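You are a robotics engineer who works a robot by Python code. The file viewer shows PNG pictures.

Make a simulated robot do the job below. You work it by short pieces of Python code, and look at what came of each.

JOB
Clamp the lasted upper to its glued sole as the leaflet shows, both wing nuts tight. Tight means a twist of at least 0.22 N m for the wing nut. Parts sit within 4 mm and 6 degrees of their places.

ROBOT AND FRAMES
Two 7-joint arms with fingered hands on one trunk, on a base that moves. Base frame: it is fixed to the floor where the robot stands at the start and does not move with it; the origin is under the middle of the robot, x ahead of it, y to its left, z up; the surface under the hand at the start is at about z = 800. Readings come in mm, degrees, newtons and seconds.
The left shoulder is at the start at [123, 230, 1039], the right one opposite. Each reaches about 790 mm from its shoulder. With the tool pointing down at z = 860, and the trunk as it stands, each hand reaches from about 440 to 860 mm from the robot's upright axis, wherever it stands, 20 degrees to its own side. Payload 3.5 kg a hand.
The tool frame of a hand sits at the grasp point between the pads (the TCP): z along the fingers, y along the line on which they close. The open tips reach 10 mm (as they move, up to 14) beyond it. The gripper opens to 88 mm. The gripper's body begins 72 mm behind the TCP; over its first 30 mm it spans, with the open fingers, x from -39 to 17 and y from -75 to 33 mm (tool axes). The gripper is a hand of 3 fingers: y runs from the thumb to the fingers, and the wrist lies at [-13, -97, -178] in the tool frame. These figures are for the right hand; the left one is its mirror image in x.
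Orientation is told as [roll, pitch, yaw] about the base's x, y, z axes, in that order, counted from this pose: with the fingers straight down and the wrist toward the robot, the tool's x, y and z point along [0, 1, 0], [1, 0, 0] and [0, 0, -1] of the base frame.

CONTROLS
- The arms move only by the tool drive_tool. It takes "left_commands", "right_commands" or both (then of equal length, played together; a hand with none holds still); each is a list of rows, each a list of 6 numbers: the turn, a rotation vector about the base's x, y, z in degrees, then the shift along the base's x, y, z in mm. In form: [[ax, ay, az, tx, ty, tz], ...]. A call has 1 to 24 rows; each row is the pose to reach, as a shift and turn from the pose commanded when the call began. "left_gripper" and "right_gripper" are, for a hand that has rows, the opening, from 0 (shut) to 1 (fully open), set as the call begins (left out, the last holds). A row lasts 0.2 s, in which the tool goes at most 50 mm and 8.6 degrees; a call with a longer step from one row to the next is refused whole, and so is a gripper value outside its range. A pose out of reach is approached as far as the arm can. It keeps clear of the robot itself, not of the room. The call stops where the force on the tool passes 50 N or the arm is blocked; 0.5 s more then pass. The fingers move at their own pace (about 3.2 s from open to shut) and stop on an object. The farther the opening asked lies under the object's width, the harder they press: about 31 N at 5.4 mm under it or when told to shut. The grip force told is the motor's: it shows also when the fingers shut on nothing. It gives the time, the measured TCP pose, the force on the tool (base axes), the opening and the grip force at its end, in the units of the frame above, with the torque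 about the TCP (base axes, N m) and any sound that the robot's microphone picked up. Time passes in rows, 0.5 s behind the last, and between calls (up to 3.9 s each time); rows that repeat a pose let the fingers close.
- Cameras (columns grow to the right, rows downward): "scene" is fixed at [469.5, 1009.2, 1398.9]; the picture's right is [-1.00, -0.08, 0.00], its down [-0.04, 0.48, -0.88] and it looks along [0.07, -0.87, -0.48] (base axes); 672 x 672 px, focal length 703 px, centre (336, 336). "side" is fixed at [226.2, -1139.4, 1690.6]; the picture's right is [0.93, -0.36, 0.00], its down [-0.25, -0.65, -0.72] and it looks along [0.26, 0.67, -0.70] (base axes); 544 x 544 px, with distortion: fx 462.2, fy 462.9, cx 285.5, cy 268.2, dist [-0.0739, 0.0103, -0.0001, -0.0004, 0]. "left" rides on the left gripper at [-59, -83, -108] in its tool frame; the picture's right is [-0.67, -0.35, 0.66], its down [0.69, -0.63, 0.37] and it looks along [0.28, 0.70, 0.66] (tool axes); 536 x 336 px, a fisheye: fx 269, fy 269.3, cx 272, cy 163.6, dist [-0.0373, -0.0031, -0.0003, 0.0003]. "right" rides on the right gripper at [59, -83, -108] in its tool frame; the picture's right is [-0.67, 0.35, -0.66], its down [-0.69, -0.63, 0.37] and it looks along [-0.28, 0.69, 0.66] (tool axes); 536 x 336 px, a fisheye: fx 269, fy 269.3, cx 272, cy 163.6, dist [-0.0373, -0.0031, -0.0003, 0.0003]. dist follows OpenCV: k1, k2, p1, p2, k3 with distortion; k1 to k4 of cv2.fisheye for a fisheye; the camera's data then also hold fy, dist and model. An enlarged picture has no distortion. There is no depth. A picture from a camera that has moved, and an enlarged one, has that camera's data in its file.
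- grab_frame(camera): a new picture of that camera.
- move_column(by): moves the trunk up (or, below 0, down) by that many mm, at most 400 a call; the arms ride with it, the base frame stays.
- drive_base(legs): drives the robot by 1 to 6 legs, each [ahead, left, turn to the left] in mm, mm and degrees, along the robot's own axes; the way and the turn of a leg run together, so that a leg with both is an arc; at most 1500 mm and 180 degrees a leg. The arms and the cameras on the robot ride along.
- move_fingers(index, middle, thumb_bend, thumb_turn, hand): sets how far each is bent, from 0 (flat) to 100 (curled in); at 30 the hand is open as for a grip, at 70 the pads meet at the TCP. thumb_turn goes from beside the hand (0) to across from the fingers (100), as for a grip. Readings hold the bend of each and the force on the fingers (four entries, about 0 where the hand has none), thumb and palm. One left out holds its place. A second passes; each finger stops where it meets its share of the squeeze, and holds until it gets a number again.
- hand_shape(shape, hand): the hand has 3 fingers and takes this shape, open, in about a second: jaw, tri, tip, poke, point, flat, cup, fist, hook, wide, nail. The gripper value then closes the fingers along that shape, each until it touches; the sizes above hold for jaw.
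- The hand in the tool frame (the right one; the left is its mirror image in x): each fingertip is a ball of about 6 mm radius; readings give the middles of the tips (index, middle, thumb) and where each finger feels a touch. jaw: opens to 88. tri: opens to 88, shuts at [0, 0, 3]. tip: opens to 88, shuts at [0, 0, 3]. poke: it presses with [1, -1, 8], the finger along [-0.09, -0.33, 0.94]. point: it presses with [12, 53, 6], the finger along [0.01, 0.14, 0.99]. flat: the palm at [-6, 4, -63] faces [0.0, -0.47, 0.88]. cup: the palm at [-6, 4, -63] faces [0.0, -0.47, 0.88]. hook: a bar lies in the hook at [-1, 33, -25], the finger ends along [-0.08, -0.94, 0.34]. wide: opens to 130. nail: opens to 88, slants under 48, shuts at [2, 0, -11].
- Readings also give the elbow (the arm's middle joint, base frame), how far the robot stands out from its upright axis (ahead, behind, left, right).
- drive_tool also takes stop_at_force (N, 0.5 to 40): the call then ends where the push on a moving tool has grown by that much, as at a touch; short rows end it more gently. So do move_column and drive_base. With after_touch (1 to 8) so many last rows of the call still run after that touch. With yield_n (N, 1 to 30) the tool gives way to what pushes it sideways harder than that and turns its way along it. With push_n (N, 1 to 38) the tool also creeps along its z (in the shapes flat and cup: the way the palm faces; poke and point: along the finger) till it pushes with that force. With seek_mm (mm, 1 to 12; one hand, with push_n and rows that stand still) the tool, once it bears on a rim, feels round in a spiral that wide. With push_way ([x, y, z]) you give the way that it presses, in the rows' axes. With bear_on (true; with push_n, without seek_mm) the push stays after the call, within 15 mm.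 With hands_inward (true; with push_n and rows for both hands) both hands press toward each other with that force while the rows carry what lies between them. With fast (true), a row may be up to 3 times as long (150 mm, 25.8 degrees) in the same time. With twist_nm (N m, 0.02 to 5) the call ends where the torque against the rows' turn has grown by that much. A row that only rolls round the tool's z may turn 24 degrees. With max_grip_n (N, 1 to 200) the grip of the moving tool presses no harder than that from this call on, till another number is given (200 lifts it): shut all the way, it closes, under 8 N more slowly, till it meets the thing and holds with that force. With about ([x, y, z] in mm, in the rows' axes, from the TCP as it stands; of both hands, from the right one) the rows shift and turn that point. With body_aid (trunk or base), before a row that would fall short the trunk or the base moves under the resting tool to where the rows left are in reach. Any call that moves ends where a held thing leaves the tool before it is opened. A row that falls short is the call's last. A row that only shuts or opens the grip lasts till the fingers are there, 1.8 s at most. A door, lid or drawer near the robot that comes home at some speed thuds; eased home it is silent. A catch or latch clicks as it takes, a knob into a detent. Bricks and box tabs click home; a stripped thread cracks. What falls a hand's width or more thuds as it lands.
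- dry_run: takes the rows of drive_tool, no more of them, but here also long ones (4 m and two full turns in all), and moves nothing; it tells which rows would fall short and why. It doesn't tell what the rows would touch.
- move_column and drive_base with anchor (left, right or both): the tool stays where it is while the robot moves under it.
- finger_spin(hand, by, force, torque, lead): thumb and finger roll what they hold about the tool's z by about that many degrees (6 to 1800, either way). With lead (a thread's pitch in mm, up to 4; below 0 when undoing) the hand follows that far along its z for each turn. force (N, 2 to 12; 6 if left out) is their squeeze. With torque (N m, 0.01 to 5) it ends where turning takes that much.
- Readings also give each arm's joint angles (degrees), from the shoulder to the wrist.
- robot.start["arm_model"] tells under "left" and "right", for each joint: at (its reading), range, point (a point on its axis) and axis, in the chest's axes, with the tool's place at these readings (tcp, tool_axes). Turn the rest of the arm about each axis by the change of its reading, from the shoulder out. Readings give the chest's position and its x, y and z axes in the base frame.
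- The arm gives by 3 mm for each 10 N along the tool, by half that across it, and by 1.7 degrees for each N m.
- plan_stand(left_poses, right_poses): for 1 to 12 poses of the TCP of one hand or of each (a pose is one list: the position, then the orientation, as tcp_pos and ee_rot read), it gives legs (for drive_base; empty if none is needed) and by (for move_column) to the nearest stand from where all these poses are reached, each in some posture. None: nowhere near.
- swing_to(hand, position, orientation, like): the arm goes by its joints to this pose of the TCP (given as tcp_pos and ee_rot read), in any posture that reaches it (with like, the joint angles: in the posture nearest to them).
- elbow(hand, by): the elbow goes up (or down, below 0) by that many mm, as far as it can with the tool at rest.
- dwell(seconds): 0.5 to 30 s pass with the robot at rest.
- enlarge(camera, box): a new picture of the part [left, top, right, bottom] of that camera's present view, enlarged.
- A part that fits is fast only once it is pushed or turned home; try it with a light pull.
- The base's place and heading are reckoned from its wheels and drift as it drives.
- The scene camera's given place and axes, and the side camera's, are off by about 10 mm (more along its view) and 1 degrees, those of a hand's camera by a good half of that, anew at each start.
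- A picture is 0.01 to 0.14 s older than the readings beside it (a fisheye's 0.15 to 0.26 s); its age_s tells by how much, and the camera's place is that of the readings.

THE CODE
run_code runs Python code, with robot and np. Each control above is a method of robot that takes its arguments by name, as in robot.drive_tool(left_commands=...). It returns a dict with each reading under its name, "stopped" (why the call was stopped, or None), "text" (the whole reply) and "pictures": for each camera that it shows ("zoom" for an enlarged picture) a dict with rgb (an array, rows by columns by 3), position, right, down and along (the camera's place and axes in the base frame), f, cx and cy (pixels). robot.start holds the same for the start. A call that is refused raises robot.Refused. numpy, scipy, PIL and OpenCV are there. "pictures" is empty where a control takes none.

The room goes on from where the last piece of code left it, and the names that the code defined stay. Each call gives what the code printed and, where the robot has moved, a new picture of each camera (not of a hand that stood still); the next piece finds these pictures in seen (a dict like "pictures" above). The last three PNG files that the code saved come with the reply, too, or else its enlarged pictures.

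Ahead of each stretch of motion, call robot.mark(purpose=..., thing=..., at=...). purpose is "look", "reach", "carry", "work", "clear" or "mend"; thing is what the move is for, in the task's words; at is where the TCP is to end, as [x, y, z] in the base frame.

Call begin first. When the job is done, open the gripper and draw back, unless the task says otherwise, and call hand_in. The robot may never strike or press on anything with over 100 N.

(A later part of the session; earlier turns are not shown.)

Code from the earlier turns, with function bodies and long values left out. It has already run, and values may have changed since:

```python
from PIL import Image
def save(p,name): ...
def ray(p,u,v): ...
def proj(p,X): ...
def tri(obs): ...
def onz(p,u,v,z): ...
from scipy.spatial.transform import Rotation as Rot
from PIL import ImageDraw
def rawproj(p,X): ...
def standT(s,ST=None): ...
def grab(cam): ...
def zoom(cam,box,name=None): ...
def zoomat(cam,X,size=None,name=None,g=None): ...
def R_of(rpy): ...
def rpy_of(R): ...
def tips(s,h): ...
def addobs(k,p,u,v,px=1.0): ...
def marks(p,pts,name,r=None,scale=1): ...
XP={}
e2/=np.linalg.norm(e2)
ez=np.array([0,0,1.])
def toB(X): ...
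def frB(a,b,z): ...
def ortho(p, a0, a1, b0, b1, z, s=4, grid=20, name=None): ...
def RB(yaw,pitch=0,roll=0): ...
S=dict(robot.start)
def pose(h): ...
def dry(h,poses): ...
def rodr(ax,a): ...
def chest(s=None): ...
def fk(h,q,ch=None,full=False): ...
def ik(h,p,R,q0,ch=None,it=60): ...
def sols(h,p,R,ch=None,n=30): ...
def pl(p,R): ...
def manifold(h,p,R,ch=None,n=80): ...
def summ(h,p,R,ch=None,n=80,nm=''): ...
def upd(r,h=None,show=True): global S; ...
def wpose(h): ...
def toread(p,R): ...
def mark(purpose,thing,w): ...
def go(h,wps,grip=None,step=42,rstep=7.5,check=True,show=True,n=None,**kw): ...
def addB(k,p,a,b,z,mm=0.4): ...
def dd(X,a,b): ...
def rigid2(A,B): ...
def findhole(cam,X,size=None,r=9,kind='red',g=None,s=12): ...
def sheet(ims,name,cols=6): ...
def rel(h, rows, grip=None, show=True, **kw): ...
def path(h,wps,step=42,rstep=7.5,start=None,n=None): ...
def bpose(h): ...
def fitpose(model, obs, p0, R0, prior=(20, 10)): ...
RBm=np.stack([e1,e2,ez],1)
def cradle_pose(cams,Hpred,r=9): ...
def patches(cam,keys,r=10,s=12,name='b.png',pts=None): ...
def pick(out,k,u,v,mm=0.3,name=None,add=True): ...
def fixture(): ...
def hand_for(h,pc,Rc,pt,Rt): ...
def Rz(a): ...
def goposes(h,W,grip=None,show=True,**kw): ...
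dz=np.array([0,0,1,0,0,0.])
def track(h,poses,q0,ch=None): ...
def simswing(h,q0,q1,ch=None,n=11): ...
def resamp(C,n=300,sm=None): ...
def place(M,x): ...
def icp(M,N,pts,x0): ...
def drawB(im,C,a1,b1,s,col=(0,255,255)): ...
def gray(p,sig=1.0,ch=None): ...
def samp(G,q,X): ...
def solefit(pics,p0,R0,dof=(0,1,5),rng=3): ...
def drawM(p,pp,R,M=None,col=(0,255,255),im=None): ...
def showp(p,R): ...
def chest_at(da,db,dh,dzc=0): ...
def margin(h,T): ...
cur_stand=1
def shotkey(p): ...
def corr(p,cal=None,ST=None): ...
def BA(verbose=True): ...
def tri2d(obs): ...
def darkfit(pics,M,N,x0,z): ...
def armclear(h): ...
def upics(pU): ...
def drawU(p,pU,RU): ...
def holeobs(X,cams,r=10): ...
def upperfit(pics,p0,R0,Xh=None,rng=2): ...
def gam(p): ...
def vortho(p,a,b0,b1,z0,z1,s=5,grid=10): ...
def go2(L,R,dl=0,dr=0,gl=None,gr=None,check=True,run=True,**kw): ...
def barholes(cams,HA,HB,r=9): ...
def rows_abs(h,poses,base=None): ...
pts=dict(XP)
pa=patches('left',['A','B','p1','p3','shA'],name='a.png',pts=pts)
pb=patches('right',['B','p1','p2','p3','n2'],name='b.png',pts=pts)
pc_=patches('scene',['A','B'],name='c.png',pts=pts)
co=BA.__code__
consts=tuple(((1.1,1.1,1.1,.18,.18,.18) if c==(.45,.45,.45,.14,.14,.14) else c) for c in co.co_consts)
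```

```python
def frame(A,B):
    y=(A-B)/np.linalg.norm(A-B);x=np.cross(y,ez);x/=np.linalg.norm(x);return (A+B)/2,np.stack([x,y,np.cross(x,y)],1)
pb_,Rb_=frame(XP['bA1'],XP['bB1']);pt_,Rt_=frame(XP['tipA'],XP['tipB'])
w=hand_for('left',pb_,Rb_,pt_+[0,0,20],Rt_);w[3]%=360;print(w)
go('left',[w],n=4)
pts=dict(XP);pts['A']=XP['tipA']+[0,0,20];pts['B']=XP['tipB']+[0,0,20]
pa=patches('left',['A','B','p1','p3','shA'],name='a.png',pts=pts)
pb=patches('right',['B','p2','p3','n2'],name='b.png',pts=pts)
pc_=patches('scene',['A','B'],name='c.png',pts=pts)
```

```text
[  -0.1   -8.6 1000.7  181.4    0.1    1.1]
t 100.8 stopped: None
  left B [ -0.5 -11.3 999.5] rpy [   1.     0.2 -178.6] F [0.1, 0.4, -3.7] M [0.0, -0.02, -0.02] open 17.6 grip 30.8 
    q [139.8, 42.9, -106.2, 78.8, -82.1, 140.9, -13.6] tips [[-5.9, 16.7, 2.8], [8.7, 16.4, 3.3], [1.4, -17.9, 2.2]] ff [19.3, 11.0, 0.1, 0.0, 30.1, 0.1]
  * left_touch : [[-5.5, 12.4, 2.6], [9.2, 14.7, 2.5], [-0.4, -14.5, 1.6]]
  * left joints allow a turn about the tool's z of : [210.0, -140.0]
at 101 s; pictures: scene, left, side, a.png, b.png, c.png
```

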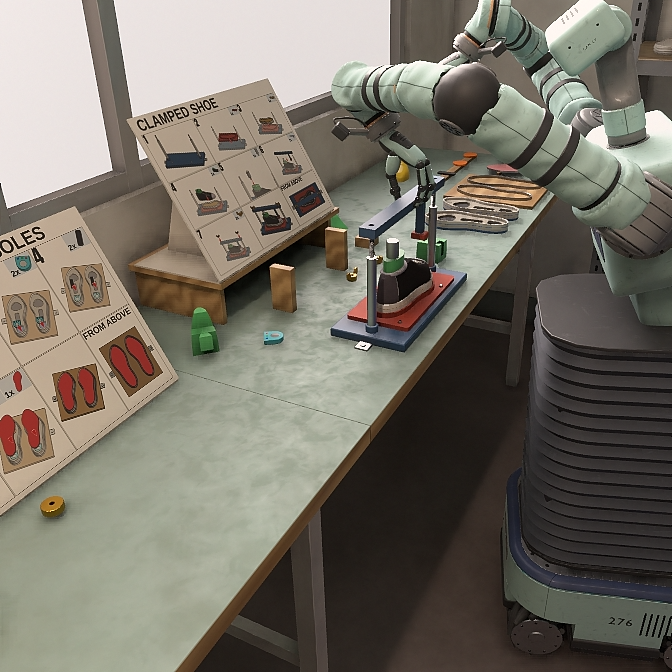

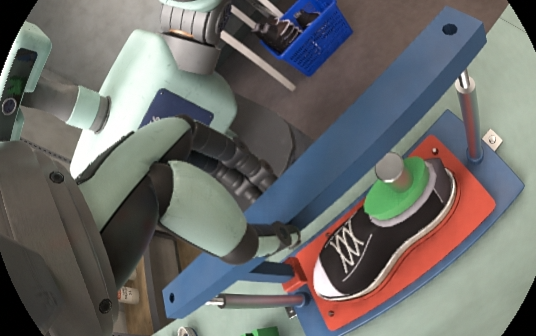

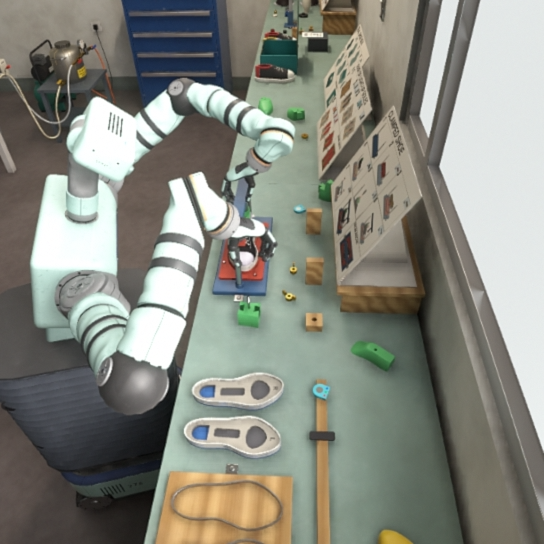

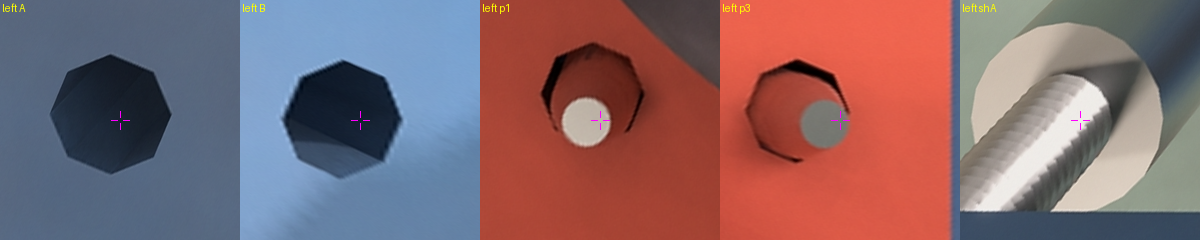

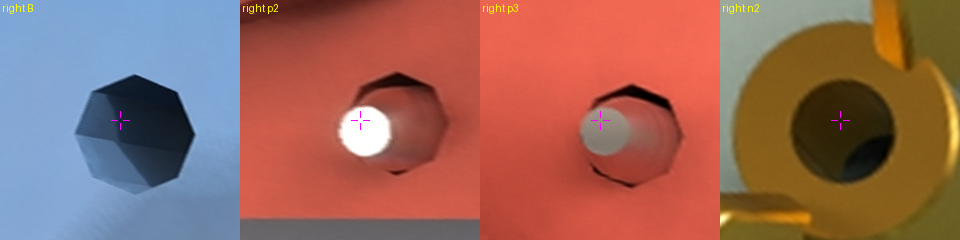

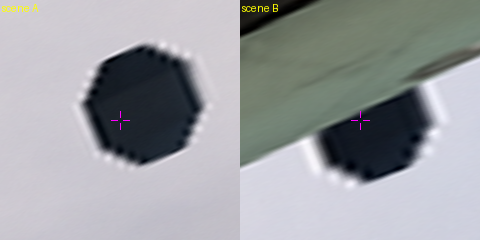

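```python
for k,u,v,nm in(('A',111,114.5,'bA2'),('B',342,119,'bB2'),('p1',586,122,None),('p3',825,124,None),('shA',1067,118,None)): pick(pa,k,u,v,.15,name=nm)
for k,u,v,nm in(('B',135,134,'bB2'),('p2',365,131,None),('p3',604.5,131.5,None),('n2',843,131.5,None)): pick(pb,k,u,v,.15,name=nm)
for k,u,v,nm in(('A',143,105,'bA2'),('B',376,122,'bB2')): pick(pc_,k,u,v,.12,name=nm)
BA(['tipA','tipB','bA2','bB2'])
d=((toB(XP['tipA'])-toB(XP['bA2']))+(toB(XP['tipB'])-toB(XP['bB2'])))/2;print(d)
if np.abs(toB(XP['tipA'])-toB(XP['bA2']))[:2].max()<1.3 and np.abs(toB(XP['tipB'])-toB(XP['bB2']))[:2].max()<1.3:
    rel('left',[[0,d[0],d[1],-z] for z in(1.5,3.5,6,9,13,18,23,28,32,35,37,38.5,40,41)],stop_at_force=7)
    pics=[zoomat('scene',frB(2,30,930),130),zoomat('right',frB(2,-110,930),120),zoomat('left',frB(2,60,930),200),zoomat('left',frB(2,-80,900),120)]
    sheet([Image.fromarray(p['rgb']) for p in pics],'a.png',2)
```

```text
scene [ 5.28  3.83  8.93 -0.31 -1.21  1.06] +- [1.39 1.26 1.23 0.07 0.08 0.06]
side [-4.2  -4.24  1.28  0.21 -0.41 -0.34] +- [1.62 1.36 1.78 0.06 0.07 0.09]
left [ 3.05 -0.7  -9.56 -0.28 -0.38  0.56] +- [0.51 0.49 0.53 0.09 0.09 0.08]
right [-1.77 -2.43 11.65  0.1   0.31  0.04] +- [0.52 0.53 0.62 0.1  0.09 0.08]
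stand 1 [-0.19  4.13 -0.08] +- [0.62 1.01 0.08]
stand 2 [0.5  6.77 0.01] +- [1.08 1.47 0.12]
shot left [-0.7   0.43  0.06 -0.07  0.02  0.01]
shot right [ 0.36 -0.29  0.27 -0.01  0.04  0.04]
tipA [  1.9 137.9 984.3] +- [0.4 0.5 0.5]  res sc:0.1 si:0.9 ri:1.0 si:0.1 sc:0.0 ri:0.0 le:0.0 ri:0.0 le:0.0 le:0.0 ri:0.0
tipB [   1.4 -137.7  984.3] +- [0.6 0.6 0.5]  res sc:0.2 si:0.5 ri:0.1 le:0.1 ri:0.2 si:0.0 sc:0.1 ri:0.0 ri:0.1 ri:0.0
bA2 [   2.4  137.4 1004.9] +- [0.5 0.7 0.5]  res le:0.0 sc:0.0
bB2 [   1.1 -138.4 1004.2] +- [0.6 0.8 0.6]  res le:0.1 ri:0.0 sc:0.3
[ -0.1   0.6 -20.2]
t 104.2 stopped: stopped in row 14 (left hand): the force on the tool changed by as much as was asked; the commanded pose now lies on the row's line, as far along as the tool got
  left B [ -0.8  -9.3 962.7] rpy [   1.     0.2 -178.6] F [0.1, -0.5, -1.6] M [0.0, 0.03, -0.02] open 17.6 grip 30.9 
    q [134.8, 43.4, -104.2, 82.4, -80.6, 133.4, -6.8] tips [[-5.9, 16.7, 2.8], [7.5, 16.4, 3.3], [-0.2, -17.9, 1.4]] ff [19.5, 11.1, 0.0, 0.0, 30.1, 0.0]
  * left_touch : [[-6.2, 12.5, 2.8], [8.5, 13.2, 3.4], [-0.9, -14.8, 2.1]]
  * left joints allow a turn about the tool's z of : [210.0, -130.0]
  * stopped in row 14 (left hand) : the force on the tool changed by as much as was asked; the commanded pose now lies on the row's line, as far along as the tool got
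at 104 s; pictures: scene, left, side, a.png
```

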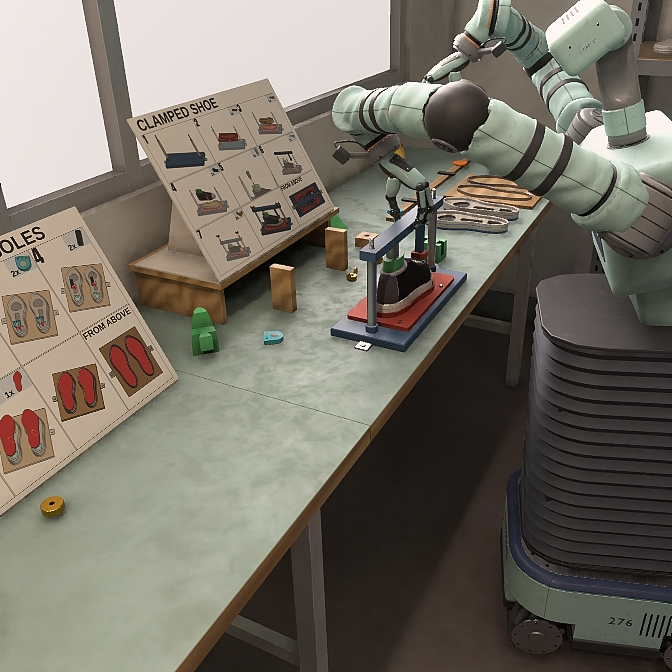

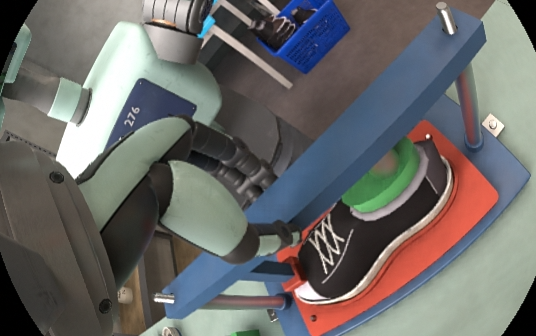

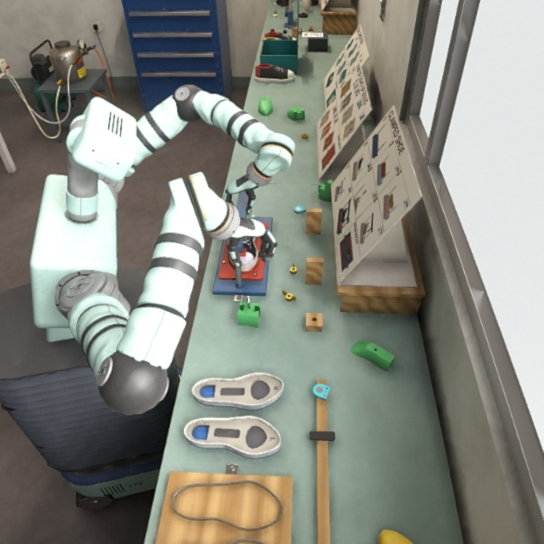

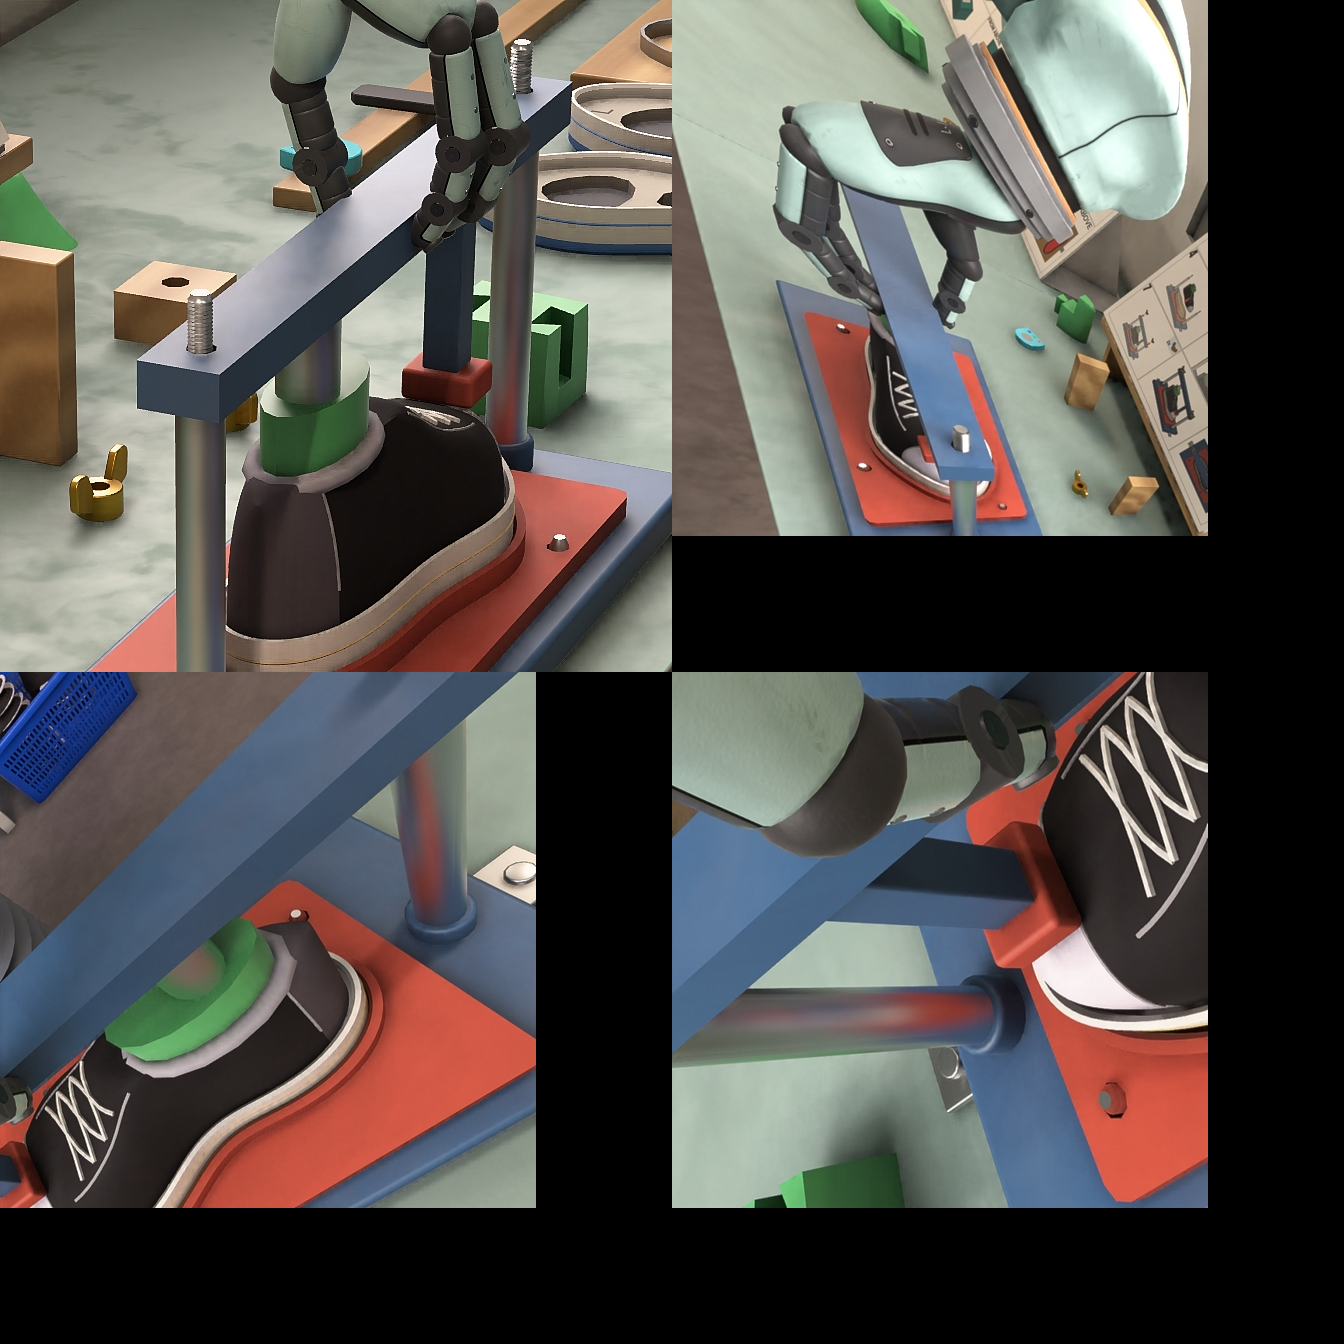

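```python
p,R,pts_,axs=fk('left',S['left_joint angles'],full=True);pG,RG=wpose('left');pts_=pts_+(pG-p)
def circ(im,p,X,r,col=(0,255,255)):
    q=corr(p);a=np.asarray(X)-q['position'];a/=np.linalg.norm(a);u=np.cross(a,[0.3,0.5,0.8]);u/=np.linalg.norm(u);v=np.cross(a,u)
    c=rawproj(q,np.array([X+r*(np.cos(t)*u+np.sin(t)*v) for t in np.linspace(0,2*np.pi,40)]));ImageDraw.Draw(im).line([tuple(x) for x in c],fill=col)
ims=[]
for cam,sz in(('scene',170),('side',130),('right',330)):
    pz=zoomat(cam,pts_[6],sz);im=Image.fromarray(pz['rgb'])
    for X,r in((pts_[6],40),(pts_[5],45),(pts_[4],45),(pG+RG@[-59,-83,-108],30),(pts_[5]-45*axs[5],40)): circ(im,pz,X,r)
    ims.append(im)
sheet(ims[:2],'a.png')
pz=zoomat('side',wpose('right')[0]+[0,0,100],150,'b.png')
```

```text
at 104 s; pictures: a.png, b.png
```

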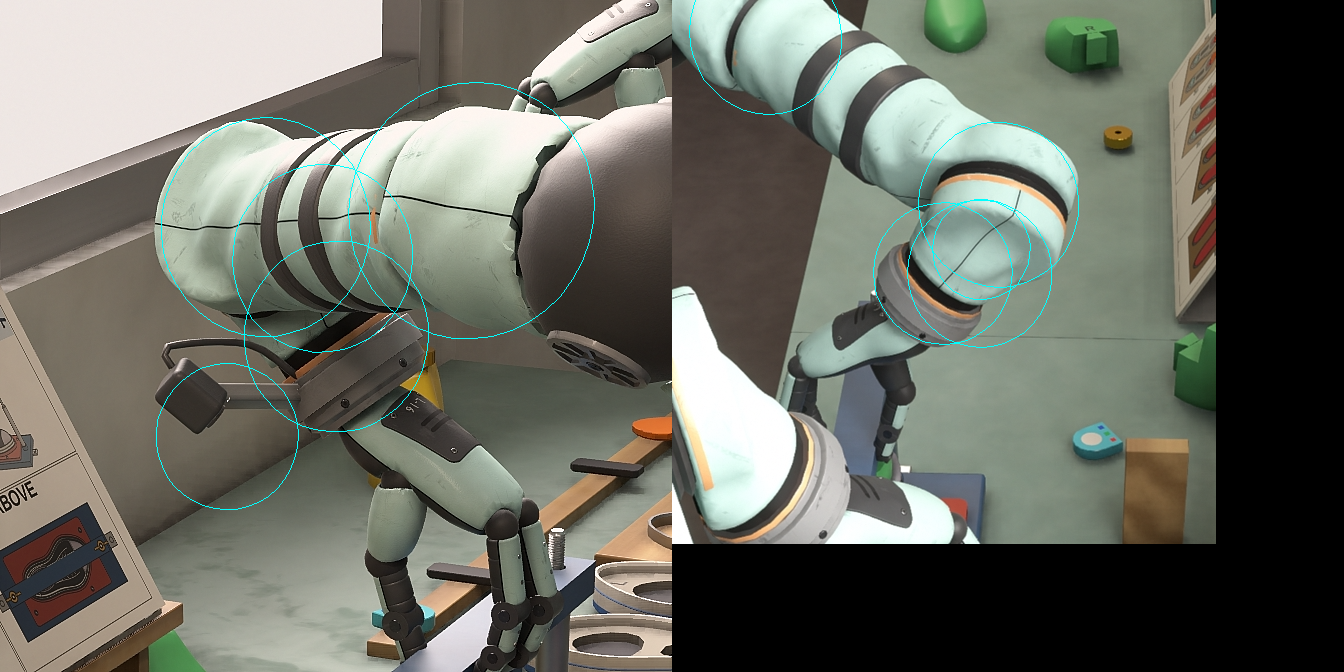

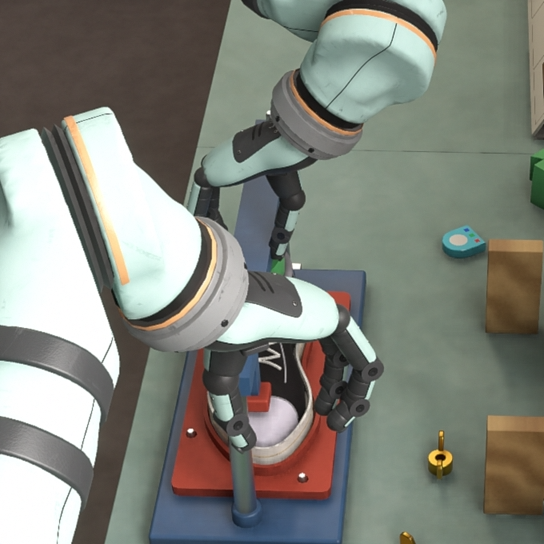

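```python
BOX={'bar':((-13,16),(-155,155),(951,968)),'postA':((-7,10),(129,146),(816,951)),'postB':((-7,10),(-146,-129),(816,951)),'studA':((-3,6),(133,142),(950,985)),'studB':((-3,6),(-142,-133),(950,985)),
'foot':((-6,9),(-80,-65),(878,951)),'shoe':((-35,40),(-95,95),(830,900)),'neck':((-14,17),(15,80),(880,951)),'base':((-70,72),(-160,160),(800,824)),'restA':((171,221),(95,112),(800,887)),'restB':((171,221),(-113,-96),(800,887)),'green':((0,70),(-265,-208),(800,856)),'stand':((236,455),(-218,235),(800,893)),'block':((176,216),(-270,-230),(800,821))}
def envdist(X):
    B=toB(X);out={}
    for k,bx in BOX.items():
        bx=np.array(bx);out[k]=np.linalg.norm(np.maximum(0,np.maximum(bx[:,0]-B,B-bx[:,1])),axis=-1)
    out['leaf']=np.where((B[:,1]>-230)&(B[:,2]>880),-((B[:,0]-250)*0.868-(B[:,2]-893)*0.497),999)
    return out
def clearance(h,p,R,q,n=3):
    pf,Rf,pts,axs=fk(h,q,full=True);pts=pts+(p-pf);s=-1 if h=='left' else 1
    parts={'cam':([p+R@[s*65,-99,-123],p+R@[s*62,-105,-140]],20),'flange':([pts[6],pts[6]+20*(R@[0,.6,.8])],35),'wrist':([pts[5],(pts[5]+pts[6])/2],44),
     'fore':([pts[5]*(1-t)+pts[4]*t for t in np.linspace(.1,1,8)],40),'elbow':([pts[3]],55),'thumb':([p+R@[0,-35,-60],p+R@[0,-35,-85]],15),'fing':([p+R@[s*x,35,-35] for x in(10,-16)],10)}
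    res=[]
    for k,(X,r) in parts.items():
        D=envdist(np.array(X));kk=min(D,key=lambda z:D[z].min());res.append((round(float(D[kk].min()-r)),k,kk))
    return sorted(res)[:n]
def RL(yaw,lean): return Rot.from_rotvec(e2*lean,degrees=True).as_matrix()@RB(yaw)
n1,n2=toB(XP['n1']),toB(XP['n2'])
for h,q0 in(('left',[128,42,-108,88,-112,85,-100]),('right',[110,50,-80,110,100,-100,100])):
    for nm,nb,ys in(('n1',n1,(-25,25,35,50)),('n2',n2,(57,75))):
        for y in ys:
            for lean in(0,6):
                p=frB(nb[0],nb[1],811);R=RL(y,lean);q,e=ik(h,*toread(p,R),q0);print(h,nm,y,lean,round(e),np.round(q).astype(int),round(fk(h,q,full=True)[2][3][2]),clearance(h,p,R,q))
```

```text
left n1 -25 0 0 [ 118   44 -104   96 -116   40 -142] 1106 [(-16, 'cam', 'bar'), (-2, 'fing', 'restB'), (3, 'fore', 'bar')]
left n1 -25 6 0 [ 116   43 -101   91 -104   46 -155] 1097 [(-3, 'fing', 'restB'), (-1, 'cam', 'bar'), (17, 'fore', 'bar')]
left n1 25 0 0 [ 127   31 -111   94 -131   73  -93] 1133 [(-6, 'wrist', 'bar'), (-1, 'fore', 'bar'), (22, 'flange', 'shoe')]
left n1 25 6 0 [ 126   30 -109   89 -123   74 -102] 1128 [(15, 'wrist', 'bar'), (17, 'fore', 'bar'), (27, 'fing', 'restB')]
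left n1 35 0 0 [ 128   28 -112   91 -128   79  -88] 1134 [(0, 'wrist', 'bar'), (3, 'fore', 'bar'), (24, 'flange', 'shoe')]
left n1 35 6 0 [ 127   27 -110   86 -121   81  -98] 1129 [(20, 'wrist', 'bar'), (22, 'fore', 'bar'), (33, 'fing', 'restB')]
left n1 50 0 0 [ 129   23 -112   85 -124   88  -83] 1131 [(13, 'wrist', 'bar'), (14, 'fore', 'bar'), (30, 'flange', 'shoe')]
left n1 50 6 0 [ 128   21 -112   79 -118   90  -92] 1125 [(30, 'fore', 'bar'), (30, 'thumb', 'restB'), (33, 'wrist', 'bar')]
left n2 57 0 0 [ 131    5 -110   68 -117   98  -83] 1111 [(19, 'fore', 'studB'), (20, 'fing', 'restB'), (33, 'thumb', 'green')]
left n2 57 6 0 [ 130    3 -110   61 -113  100  -92] 1103 [(19, 'fing', 'restB'), (25, 'fore', 'studB'), (39, 'thumb', 'green')]
left n2 75 0 0 [ 130   -2 -112   54 -112  109  -82] 1092 [(19, 'fing', 'restB'), (25, 'fore', 'studB'), (41, 'thumb', 'green')]
left n2 75 6 0 [ 129   -5 -115   45 -109  113  -93] 1079 [(17, 'fing', 'restB'), (24, 'fore', 'studB'), (47, 'thumb', 'green')]
right n1 -25 0 0 [ 116   27  -96   84  108 -112  162] 1077 [(-6, 'wrist', 'bar'), (-5, 'fing', 'restB'), (3, 'fore', 'bar')]
right n1 -25 6 0 [ 115   27  -94   81  112 -110  155] 1076 [(-8, 'fing', 'restB'), (15, 'wrist', 'bar'), (22, 'fore', 'bar')]
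right n1 25 0 0 [100  42 -79 101  77 -88 106] 1024 [(-16, 'cam', 'bar'), (3, 'wrist', 'bar'), (11, 'fore', 'bar')]
right n1 25 6 0 [100  42 -77  97  84 -86 101] 1023 [(-1, 'cam', 'bar'), (21, 'fing', 'restB'), (24, 'wrist', 'bar')]
right n1 35 0 0 [ 97  43 -75 101  76 -82  92] 1011 [(-17, 'cam', 'bar'), (13, 'wrist', 'bar'), (19, 'fore', 'bar')]
right n1 35 6 0 [ 96  43 -73  97  83 -81  87] 1011 [(-1, 'cam', 'bar'), (28, 'fing', 'restB'), (33, 'wrist', 'bar')]
right n1 50 0 0 [ 92  45 -70 100  78 -73  69] 997 [(-10, 'cam', 'bar'), (31, 'wrist', 'bar'), (33, 'flange', 'restB')]
right n1 50 6 0 [ 92  45 -68  96  86 -73  64] 996 [(5, 'cam', 'bar'), (25, 'flange', 'restB'), (30, 'thumb', 'restB')]
right n2 57 0 0 [ 85  65 -67 115  82 -65  54] 1009 [(22, 'fing', 'restB'), (33, 'thumb', 'green'), (41, 'cam', 'bar')]
right n2 57 6 0 [ 85  64 -66 111  91 -65  49] 1007 [(20, 'fing', 'restB'), (39, 'thumb', 'green'), (42, 'cam', 'bar')]
right n2 75 0 0 [ 84  65 -65 109  97 -59  22] 1005 [(16, 'fing', 'restB'), (41, 'thumb', 'green'), (58, 'cam', 'green')]
right n2 75 6 0 [ 84  63 -64 105 106 -61  18] 1002 [(15, 'fing', 'restB'), (47, 'thumb', 'green'), (64, 'flange', 'stand')]
at 104 s; pictures: none, as the robot has not moved
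```

```python
def wfor(X,off,yaw,pitch=0,roll=0): return np.r_[toB(X-RB(yaw,pitch,roll)@np.array(off,float)),yaw,pitch,roll]
wg=wfor(frB(n1[0],n1[1],807.5),[1.8,0,3],45,-0.5,7.5);print(wg)
c=bpose('left');c[3]%=360
Lw=[(c[0]+1,c[1],992,178),(60,-35,1012,125),(128,-62,975,62,0,4),wg+95*dz,wg+32*dz]
ps=[toread(*x) for x in path('left',Lw+[wg],rstep=8)];T=track('left',ps,S['left_joint angles'])
for (p,R),t in list(zip(path('left',Lw+[wg],rstep=8),T))[::3]: print(np.round(toB(p)),round(t[7]),round(t[10]),clearance('left',p,R,t[:7]))
r=dry('left',ps[::2]);assert 'every row' in r['text']
mark('clear','clamp bar',(c[0],c[1],995))
rel('left',[[0,0,0,0]],grip=0.46,show=False);print(S['left_opening'],S['left_finger forces'])
mark('reach','wing nut',wg)
go('left',Lw,rstep=8,step=35)
print(clearance('left',*wpose('left'),S['left_joint angles']),S['left_elbow'])
pa=patches('left',['n1','n2','p3'],name='a.png')
```

```text
[142.5 -66.6 810.2  45.   -0.5   7.5]
[ -0.  -9. 978.] 0 1194 [(40, 'fing', 'bar'), (57, 'thumb', 'bar'), (98, 'flange', 'bar')]
[  17.  -16. 1006.] 0 1225 [(63, 'fing', 'bar'), (89, 'thumb', 'bar'), (127, 'flange', 'bar')]
[  48.  -30. 1012.] 0 1231 [(69, 'fing', 'bar'), (103, 'thumb', 'bar'), (136, 'flange', 'studB')]
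[  75.  -41. 1010.] 0 1231 [(74, 'fing', 'bar'), (110, 'thumb', 'bar'), (132, 'flange', 'studB')]
[102. -52. 999.] 0 1226 [(89, 'fing', 'bar'), (110, 'thumb', 'bar'), (125, 'flange', 'studB')]
[127. -62. 977.] 0 1216 [(105, 'thumb', 'bar'), (112, 'flange', 'studB'), (113, 'fing', 'bar')]
[142. -67. 889.] 0 1172 [(47, 'fing', 'restB'), (59, 'wrist', 'studB'), (63, 'thumb', 'restB')]
[142. -67. 811.] 0 1125 [(21, 'fore', 'bar'), (23, 'wrist', 'bar'), (32, 'thumb', 'restB')]
every row is in reach
left fingertips at the last pose, as now bent (base frame): [[581.0, -295.0, 806.0], [576.0, -282.0, 808.0], [547.0, -303.0, 808.0]]
39.5 [0.0, 0.1, 0.1, 0.1, 0.1, 0.0]
t 110.5 stopped: None
  left B [142.9 -65.7 841.8] rpy [ 7.7 -0.5 44.9] F [-0.6, 0.9, -0.2] M [0.0, 0.01, 0.02] open 39.4 grip 0.1 
    q [132.5, 21.5, -111.8, 81.5, -120.3, 93.0, -97.3] tips [[-4.8, 26.3, 4.2], [8.8, 25.8, 3.0], [0.6, -27.5, 3.1]] ff [0.1, 0.0, 0.0, 0.0, 0.0, 0.0]
  * left joints allow a turn about the tool's z of : [70.0, -30.0]
[(34, 'fing', 'restB'), (35, 'thumb', 'restB'), (36, 'wrist', 'bar')] [391.2, -96.1, 1145.2]
at 111 s; pictures: scene, left, side, a.png
```

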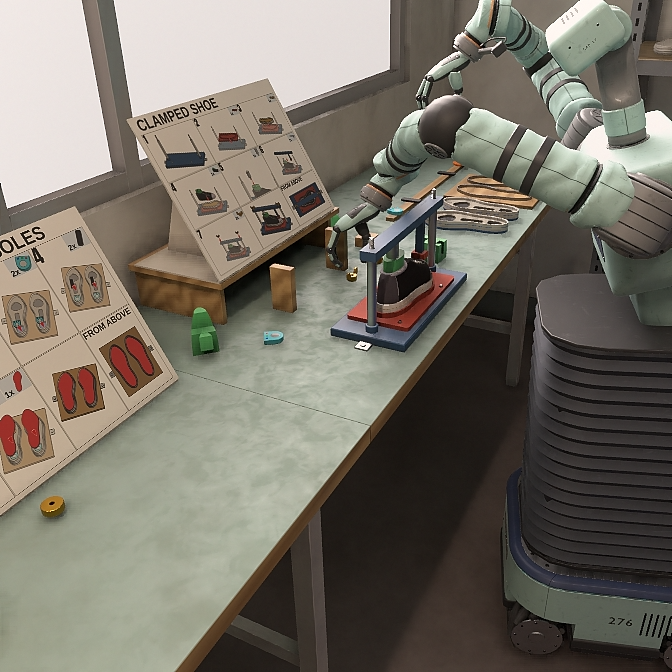

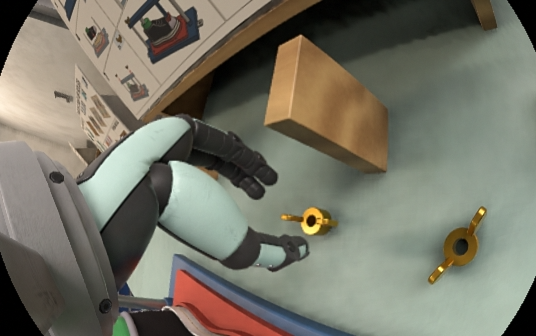

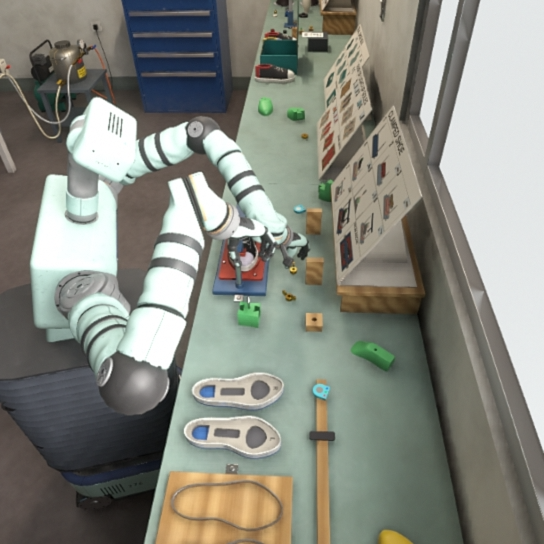

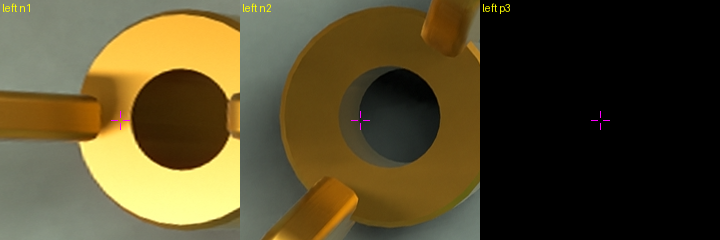

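```python
def wtips(h):
    Rs,ts=standT(cur_stand);return [Rs@t+ts for t in tips(S,h)]
X=wpose('left')[0]-[0,0,12]
sheet([marks(zoomat(c,X,s),wtips('left'),None,6) for c,s in(('scene',56),('side',48),('right',60))],'a.png')
pa=patches('left',['n1','n2'],name='b.png');print(robot.grab_frame(camera='left')['pictures']['left']['age_s'])
```

```text
0.249
at 111 s; pictures: b.png
```

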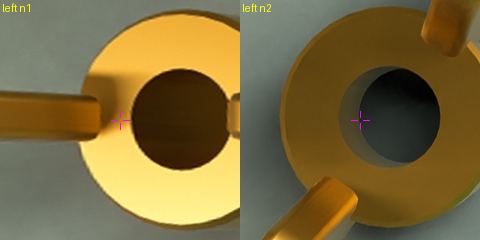

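View /workdir/runs/start0/a.png

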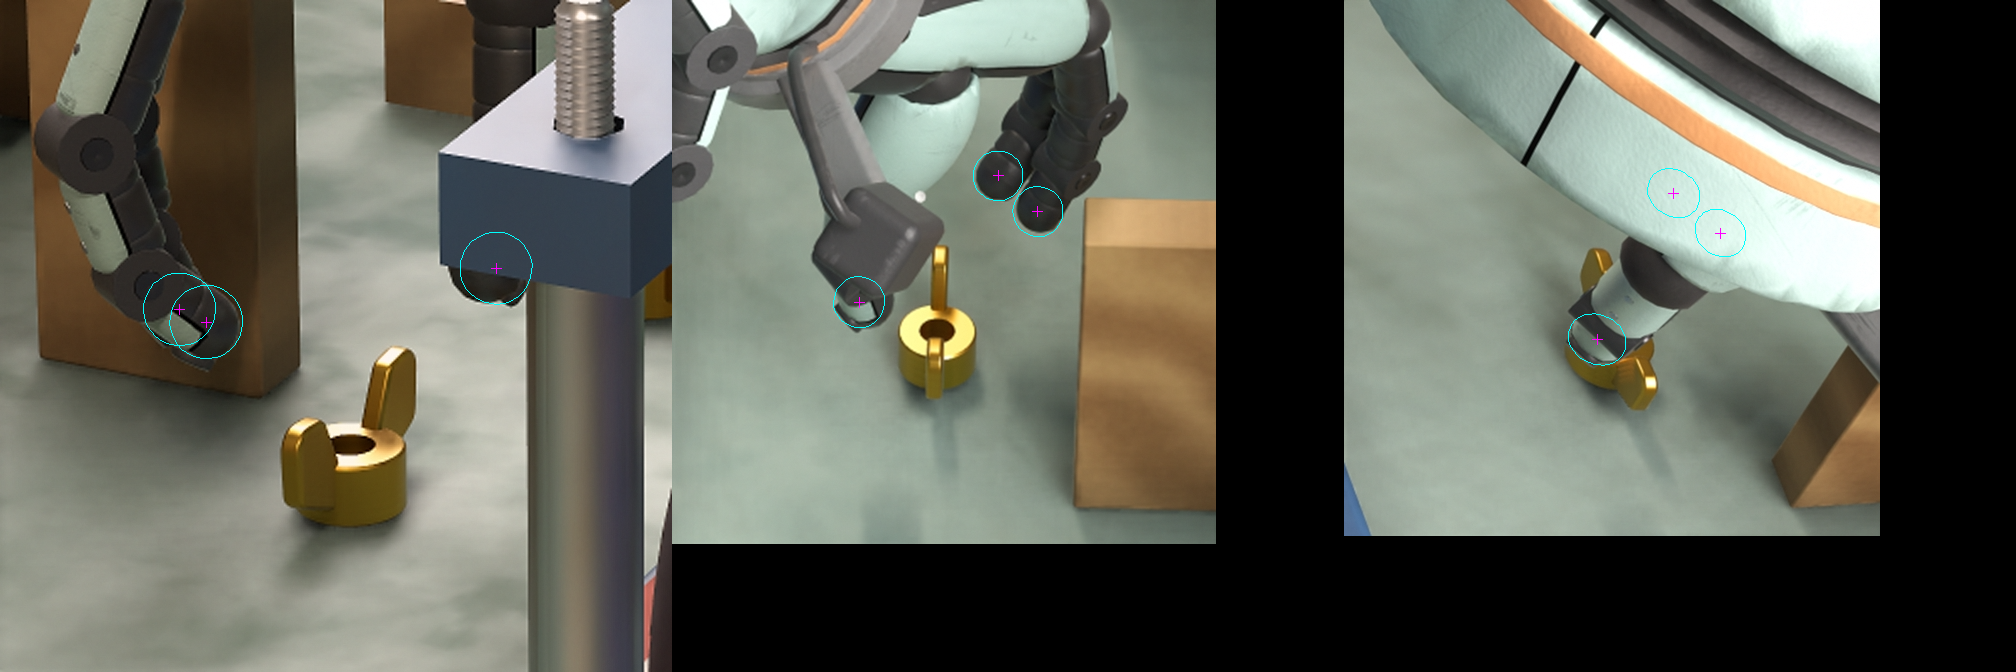

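```python
goposes('left',[wg+k*dz for k in(26,21,16,11,7,4,2,0.5,-0.7,-1.7)],stop_at_force=2.5)
print(clearance('left',*wpose('left'),S['left_joint angles']),toB(np.array(wtips('left'))))
X=XP['n1']
sheet([marks(zoomat(c,X,s),wtips('left'),None,6) for c,s in(('scene',56),('side',48),('left',130))],'a.png');g=grab('left')
```

```text
t 113.0 stopped: stopped in row 10 (left hand): the force on the tool changed by as much as was asked; the commanded pose now lies on the row's line, as far along as the tool got
  left B [142.5 -67.5 810.7] rpy [ 7.7 -0.5 44.9] F [0.8, -0.9, 1.0] M [0.0, 0.03, -0.04] open 39.4 grip 0.1 
    q [129.5, 19.8, -112.9, 81.0, -122.0, 91.2, -94.1] tips [[-5.4, 26.9, 3.6], [8.8, 25.8, 3.0], [0.6, -27.5, 3.1]] ff [0.0, 0.1, 0.0, 0.0, 0.0, 0.0]
  * left joints allow a turn about the tool's z of : [80.0, -30.0]
  * stopped in row 10 (left hand) : the force on the tool changed by as much as was asked; the commanded pose now lies on the row's line, as far along as the tool got
[(21, 'fore', 'bar'), (23, 'wrist', 'bar'), (31, 'thumb', 'restB')] [[165.  -52.  806.6]
 [154.3 -42.8 809.1]
 [122.3 -86.2 807.5]]
at 113 s; pictures: scene, left, side
```

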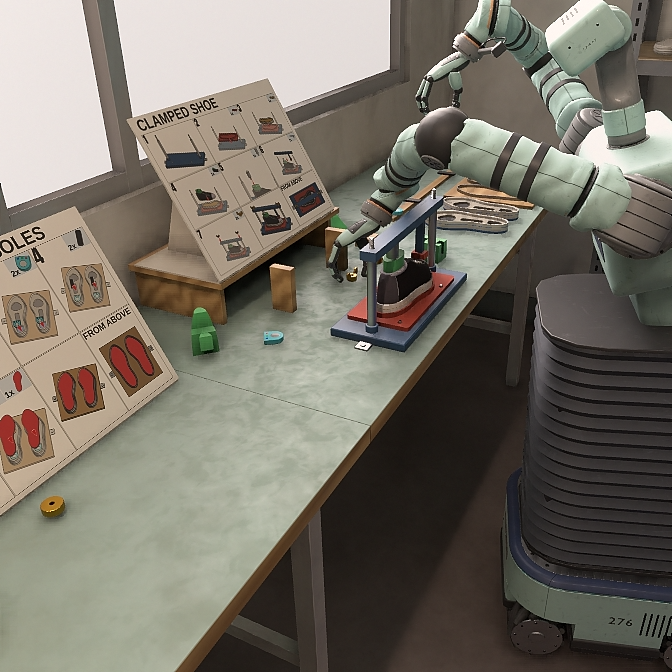

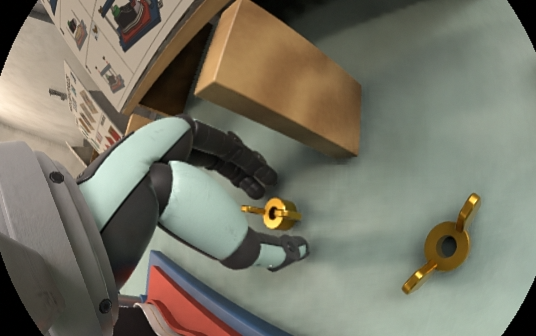

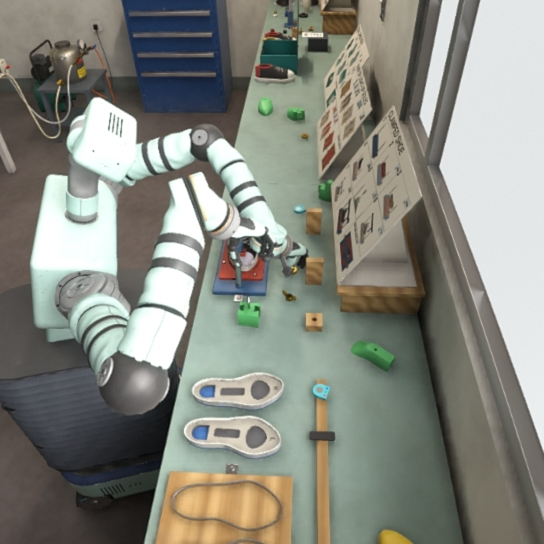

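```python
rel('left',[[0,0,0.4,0.5]]*3,grip=0.0,max_grip_n=12)
def views(X,cams,name='a.png',cols=2):
    ps=[zoomat(c,X,s) for c,s in cams];sheet([Image.fromarray(p['rgb']) for p in ps],name,cols);return ps
pics=views(XP['n1'],(('scene',40),('side',32),('left',100),('right',40)))
```

```text
t 115.0 stopped: None
  left B [142.8 -67.2 812.2] rpy [ 7.7 -0.5 44.9] F [0.5, -0.1, -0.2] M [-0.03, 0.0, 0.04] open 11.3 grip 8.1 
    q [129.5, 19.9, -112.9, 81.0, -122.0, 91.1, -94.2] tips [[-7.2, 6.7, 2.5], [10.2, 10.8, 3.4], [-1.0, -13.9, 2.0]] ff [2.8, 5.1, 0.1, 0.1, 6.8, 0.1]
  * left_mean force : [-0.24, 0.46, 0.04]
  * left_touch : [[-1.7, 3.5, 3.5], [8.5, 6.5, 3.6], [2.0, -9.5, 2.4]]
  * right_mean force : [-0.14, -0.24, -0.06]
  * left joints allow a turn about the tool's z of : [80.0, -30.0]
at 115 s; pictures: scene, left, side, a.png
```

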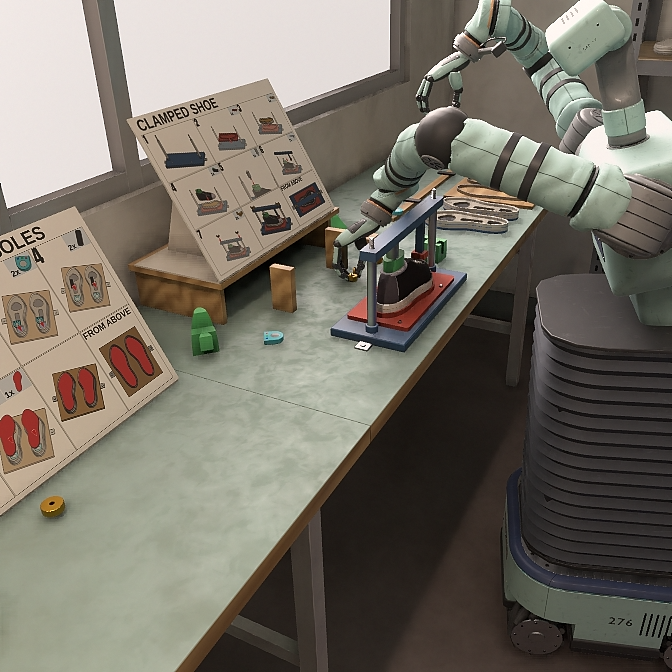

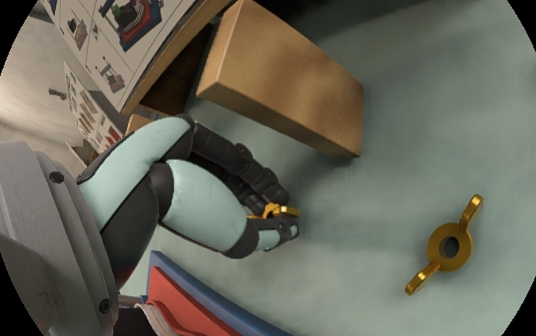

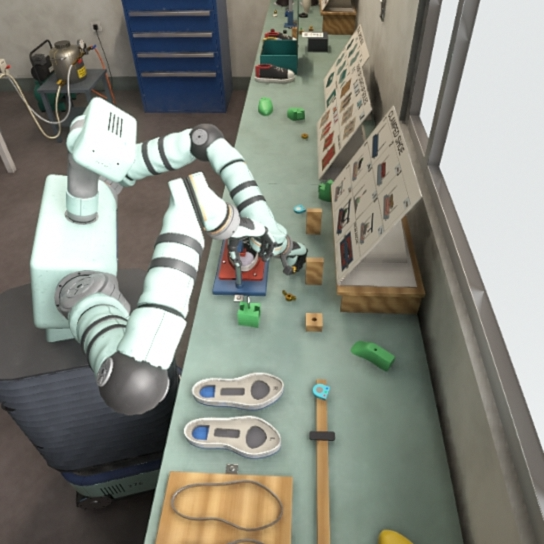

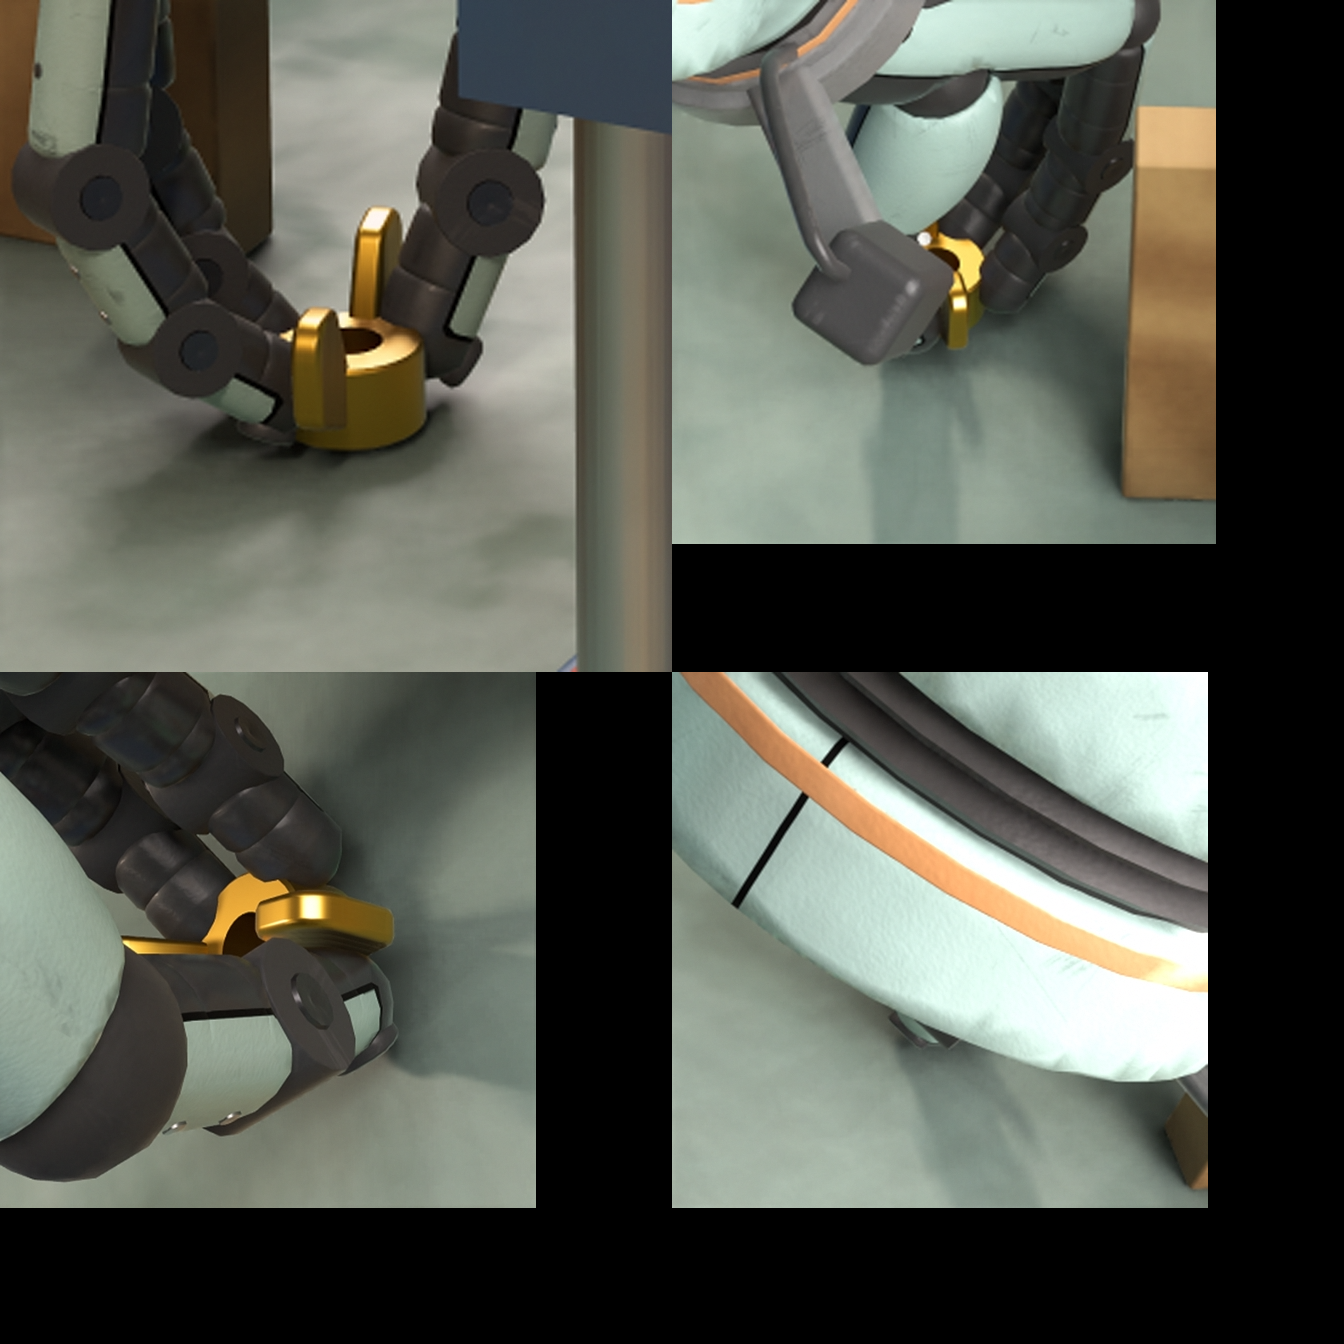

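```python
Xn,rr=tri([(corr(pics[0]),353,340),(corr(pics[1]),942-672,262)]);print(toB(Xn),rr)
pG,RG=wpose('left');NutT=(RG.T@(Xn-pG),RG.T@RBm);print(NutT[0]);c=bpose('left')
w=wfor(XP['tipA']+[0,0,11+7],NutT[0],200,c[4],c[5]);print(w)
Lw=[c+60*dz,(135,-55,950,55,c[4],c[5]),(75,35,1015,115,c[4],c[5]),(w[0]+8,w[1]-10,1022,185,c[4],c[5]),w]
ps=path('left',Lw,rstep=8)
stroke=[wfor(XP['tipA']+[0,0,9],NutT[0],y,c[4],c[5]) for y in np.linspace(200,0,8)]
r=dry('left',[toread(*x) for x in ps[::2]]+[toread(frB(*x[:3]),RB(*x[3:])) for x in stroke]);assert 'every row' in r['text']
mark('carry','wing nut',w-9*dz)
go('left',Lw,rstep=8,step=32)
pics=views(XP['tipA']+[0,0,12],(('scene',40),('side',32),('left',110)))
```

```text
[138.7 -63.1 812. ] [0.8 0.8]
[ 5.7 -0.   1. ]
[  -0.2  143.4 1002.5  200.    -0.5    7.7]
every row is in reach
left fingertips at the last pose, as now bent (base frame): [[514.0, -66.0, 990.0], [523.0, -52.0, 992.0], [497.0, -53.0, 991.0]]
t 121.0 stopped: None
  left B [  -0.3  144.  1003.4] rpy [   7.5   -0.7 -160. ] F [-1.2, 0.4, -0.8] M [0.0, -0.01, 0.0] open 9.9 grip 12.7 
    q [140.5, 59.9, -122.2, 72.7, -83.1, 145.3, -27.3] tips [[-5.3, 5.7, 3.2], [9.5, 10.0, 3.7], [-0.9, -13.0, 2.2]] ff [5.7, 8.4, 0.1, 0.0, 10.4, 0.0]
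  * left_touch : [[-1.4, 3.9, 2.5], [6.7, 6.6, 3.3], [0.8, -9.6, 1.7]]
  * left joints allow a turn about the tool's z of : [210.0, -140.0]
at 121 s; pictures: scene, left, side, a.png
```

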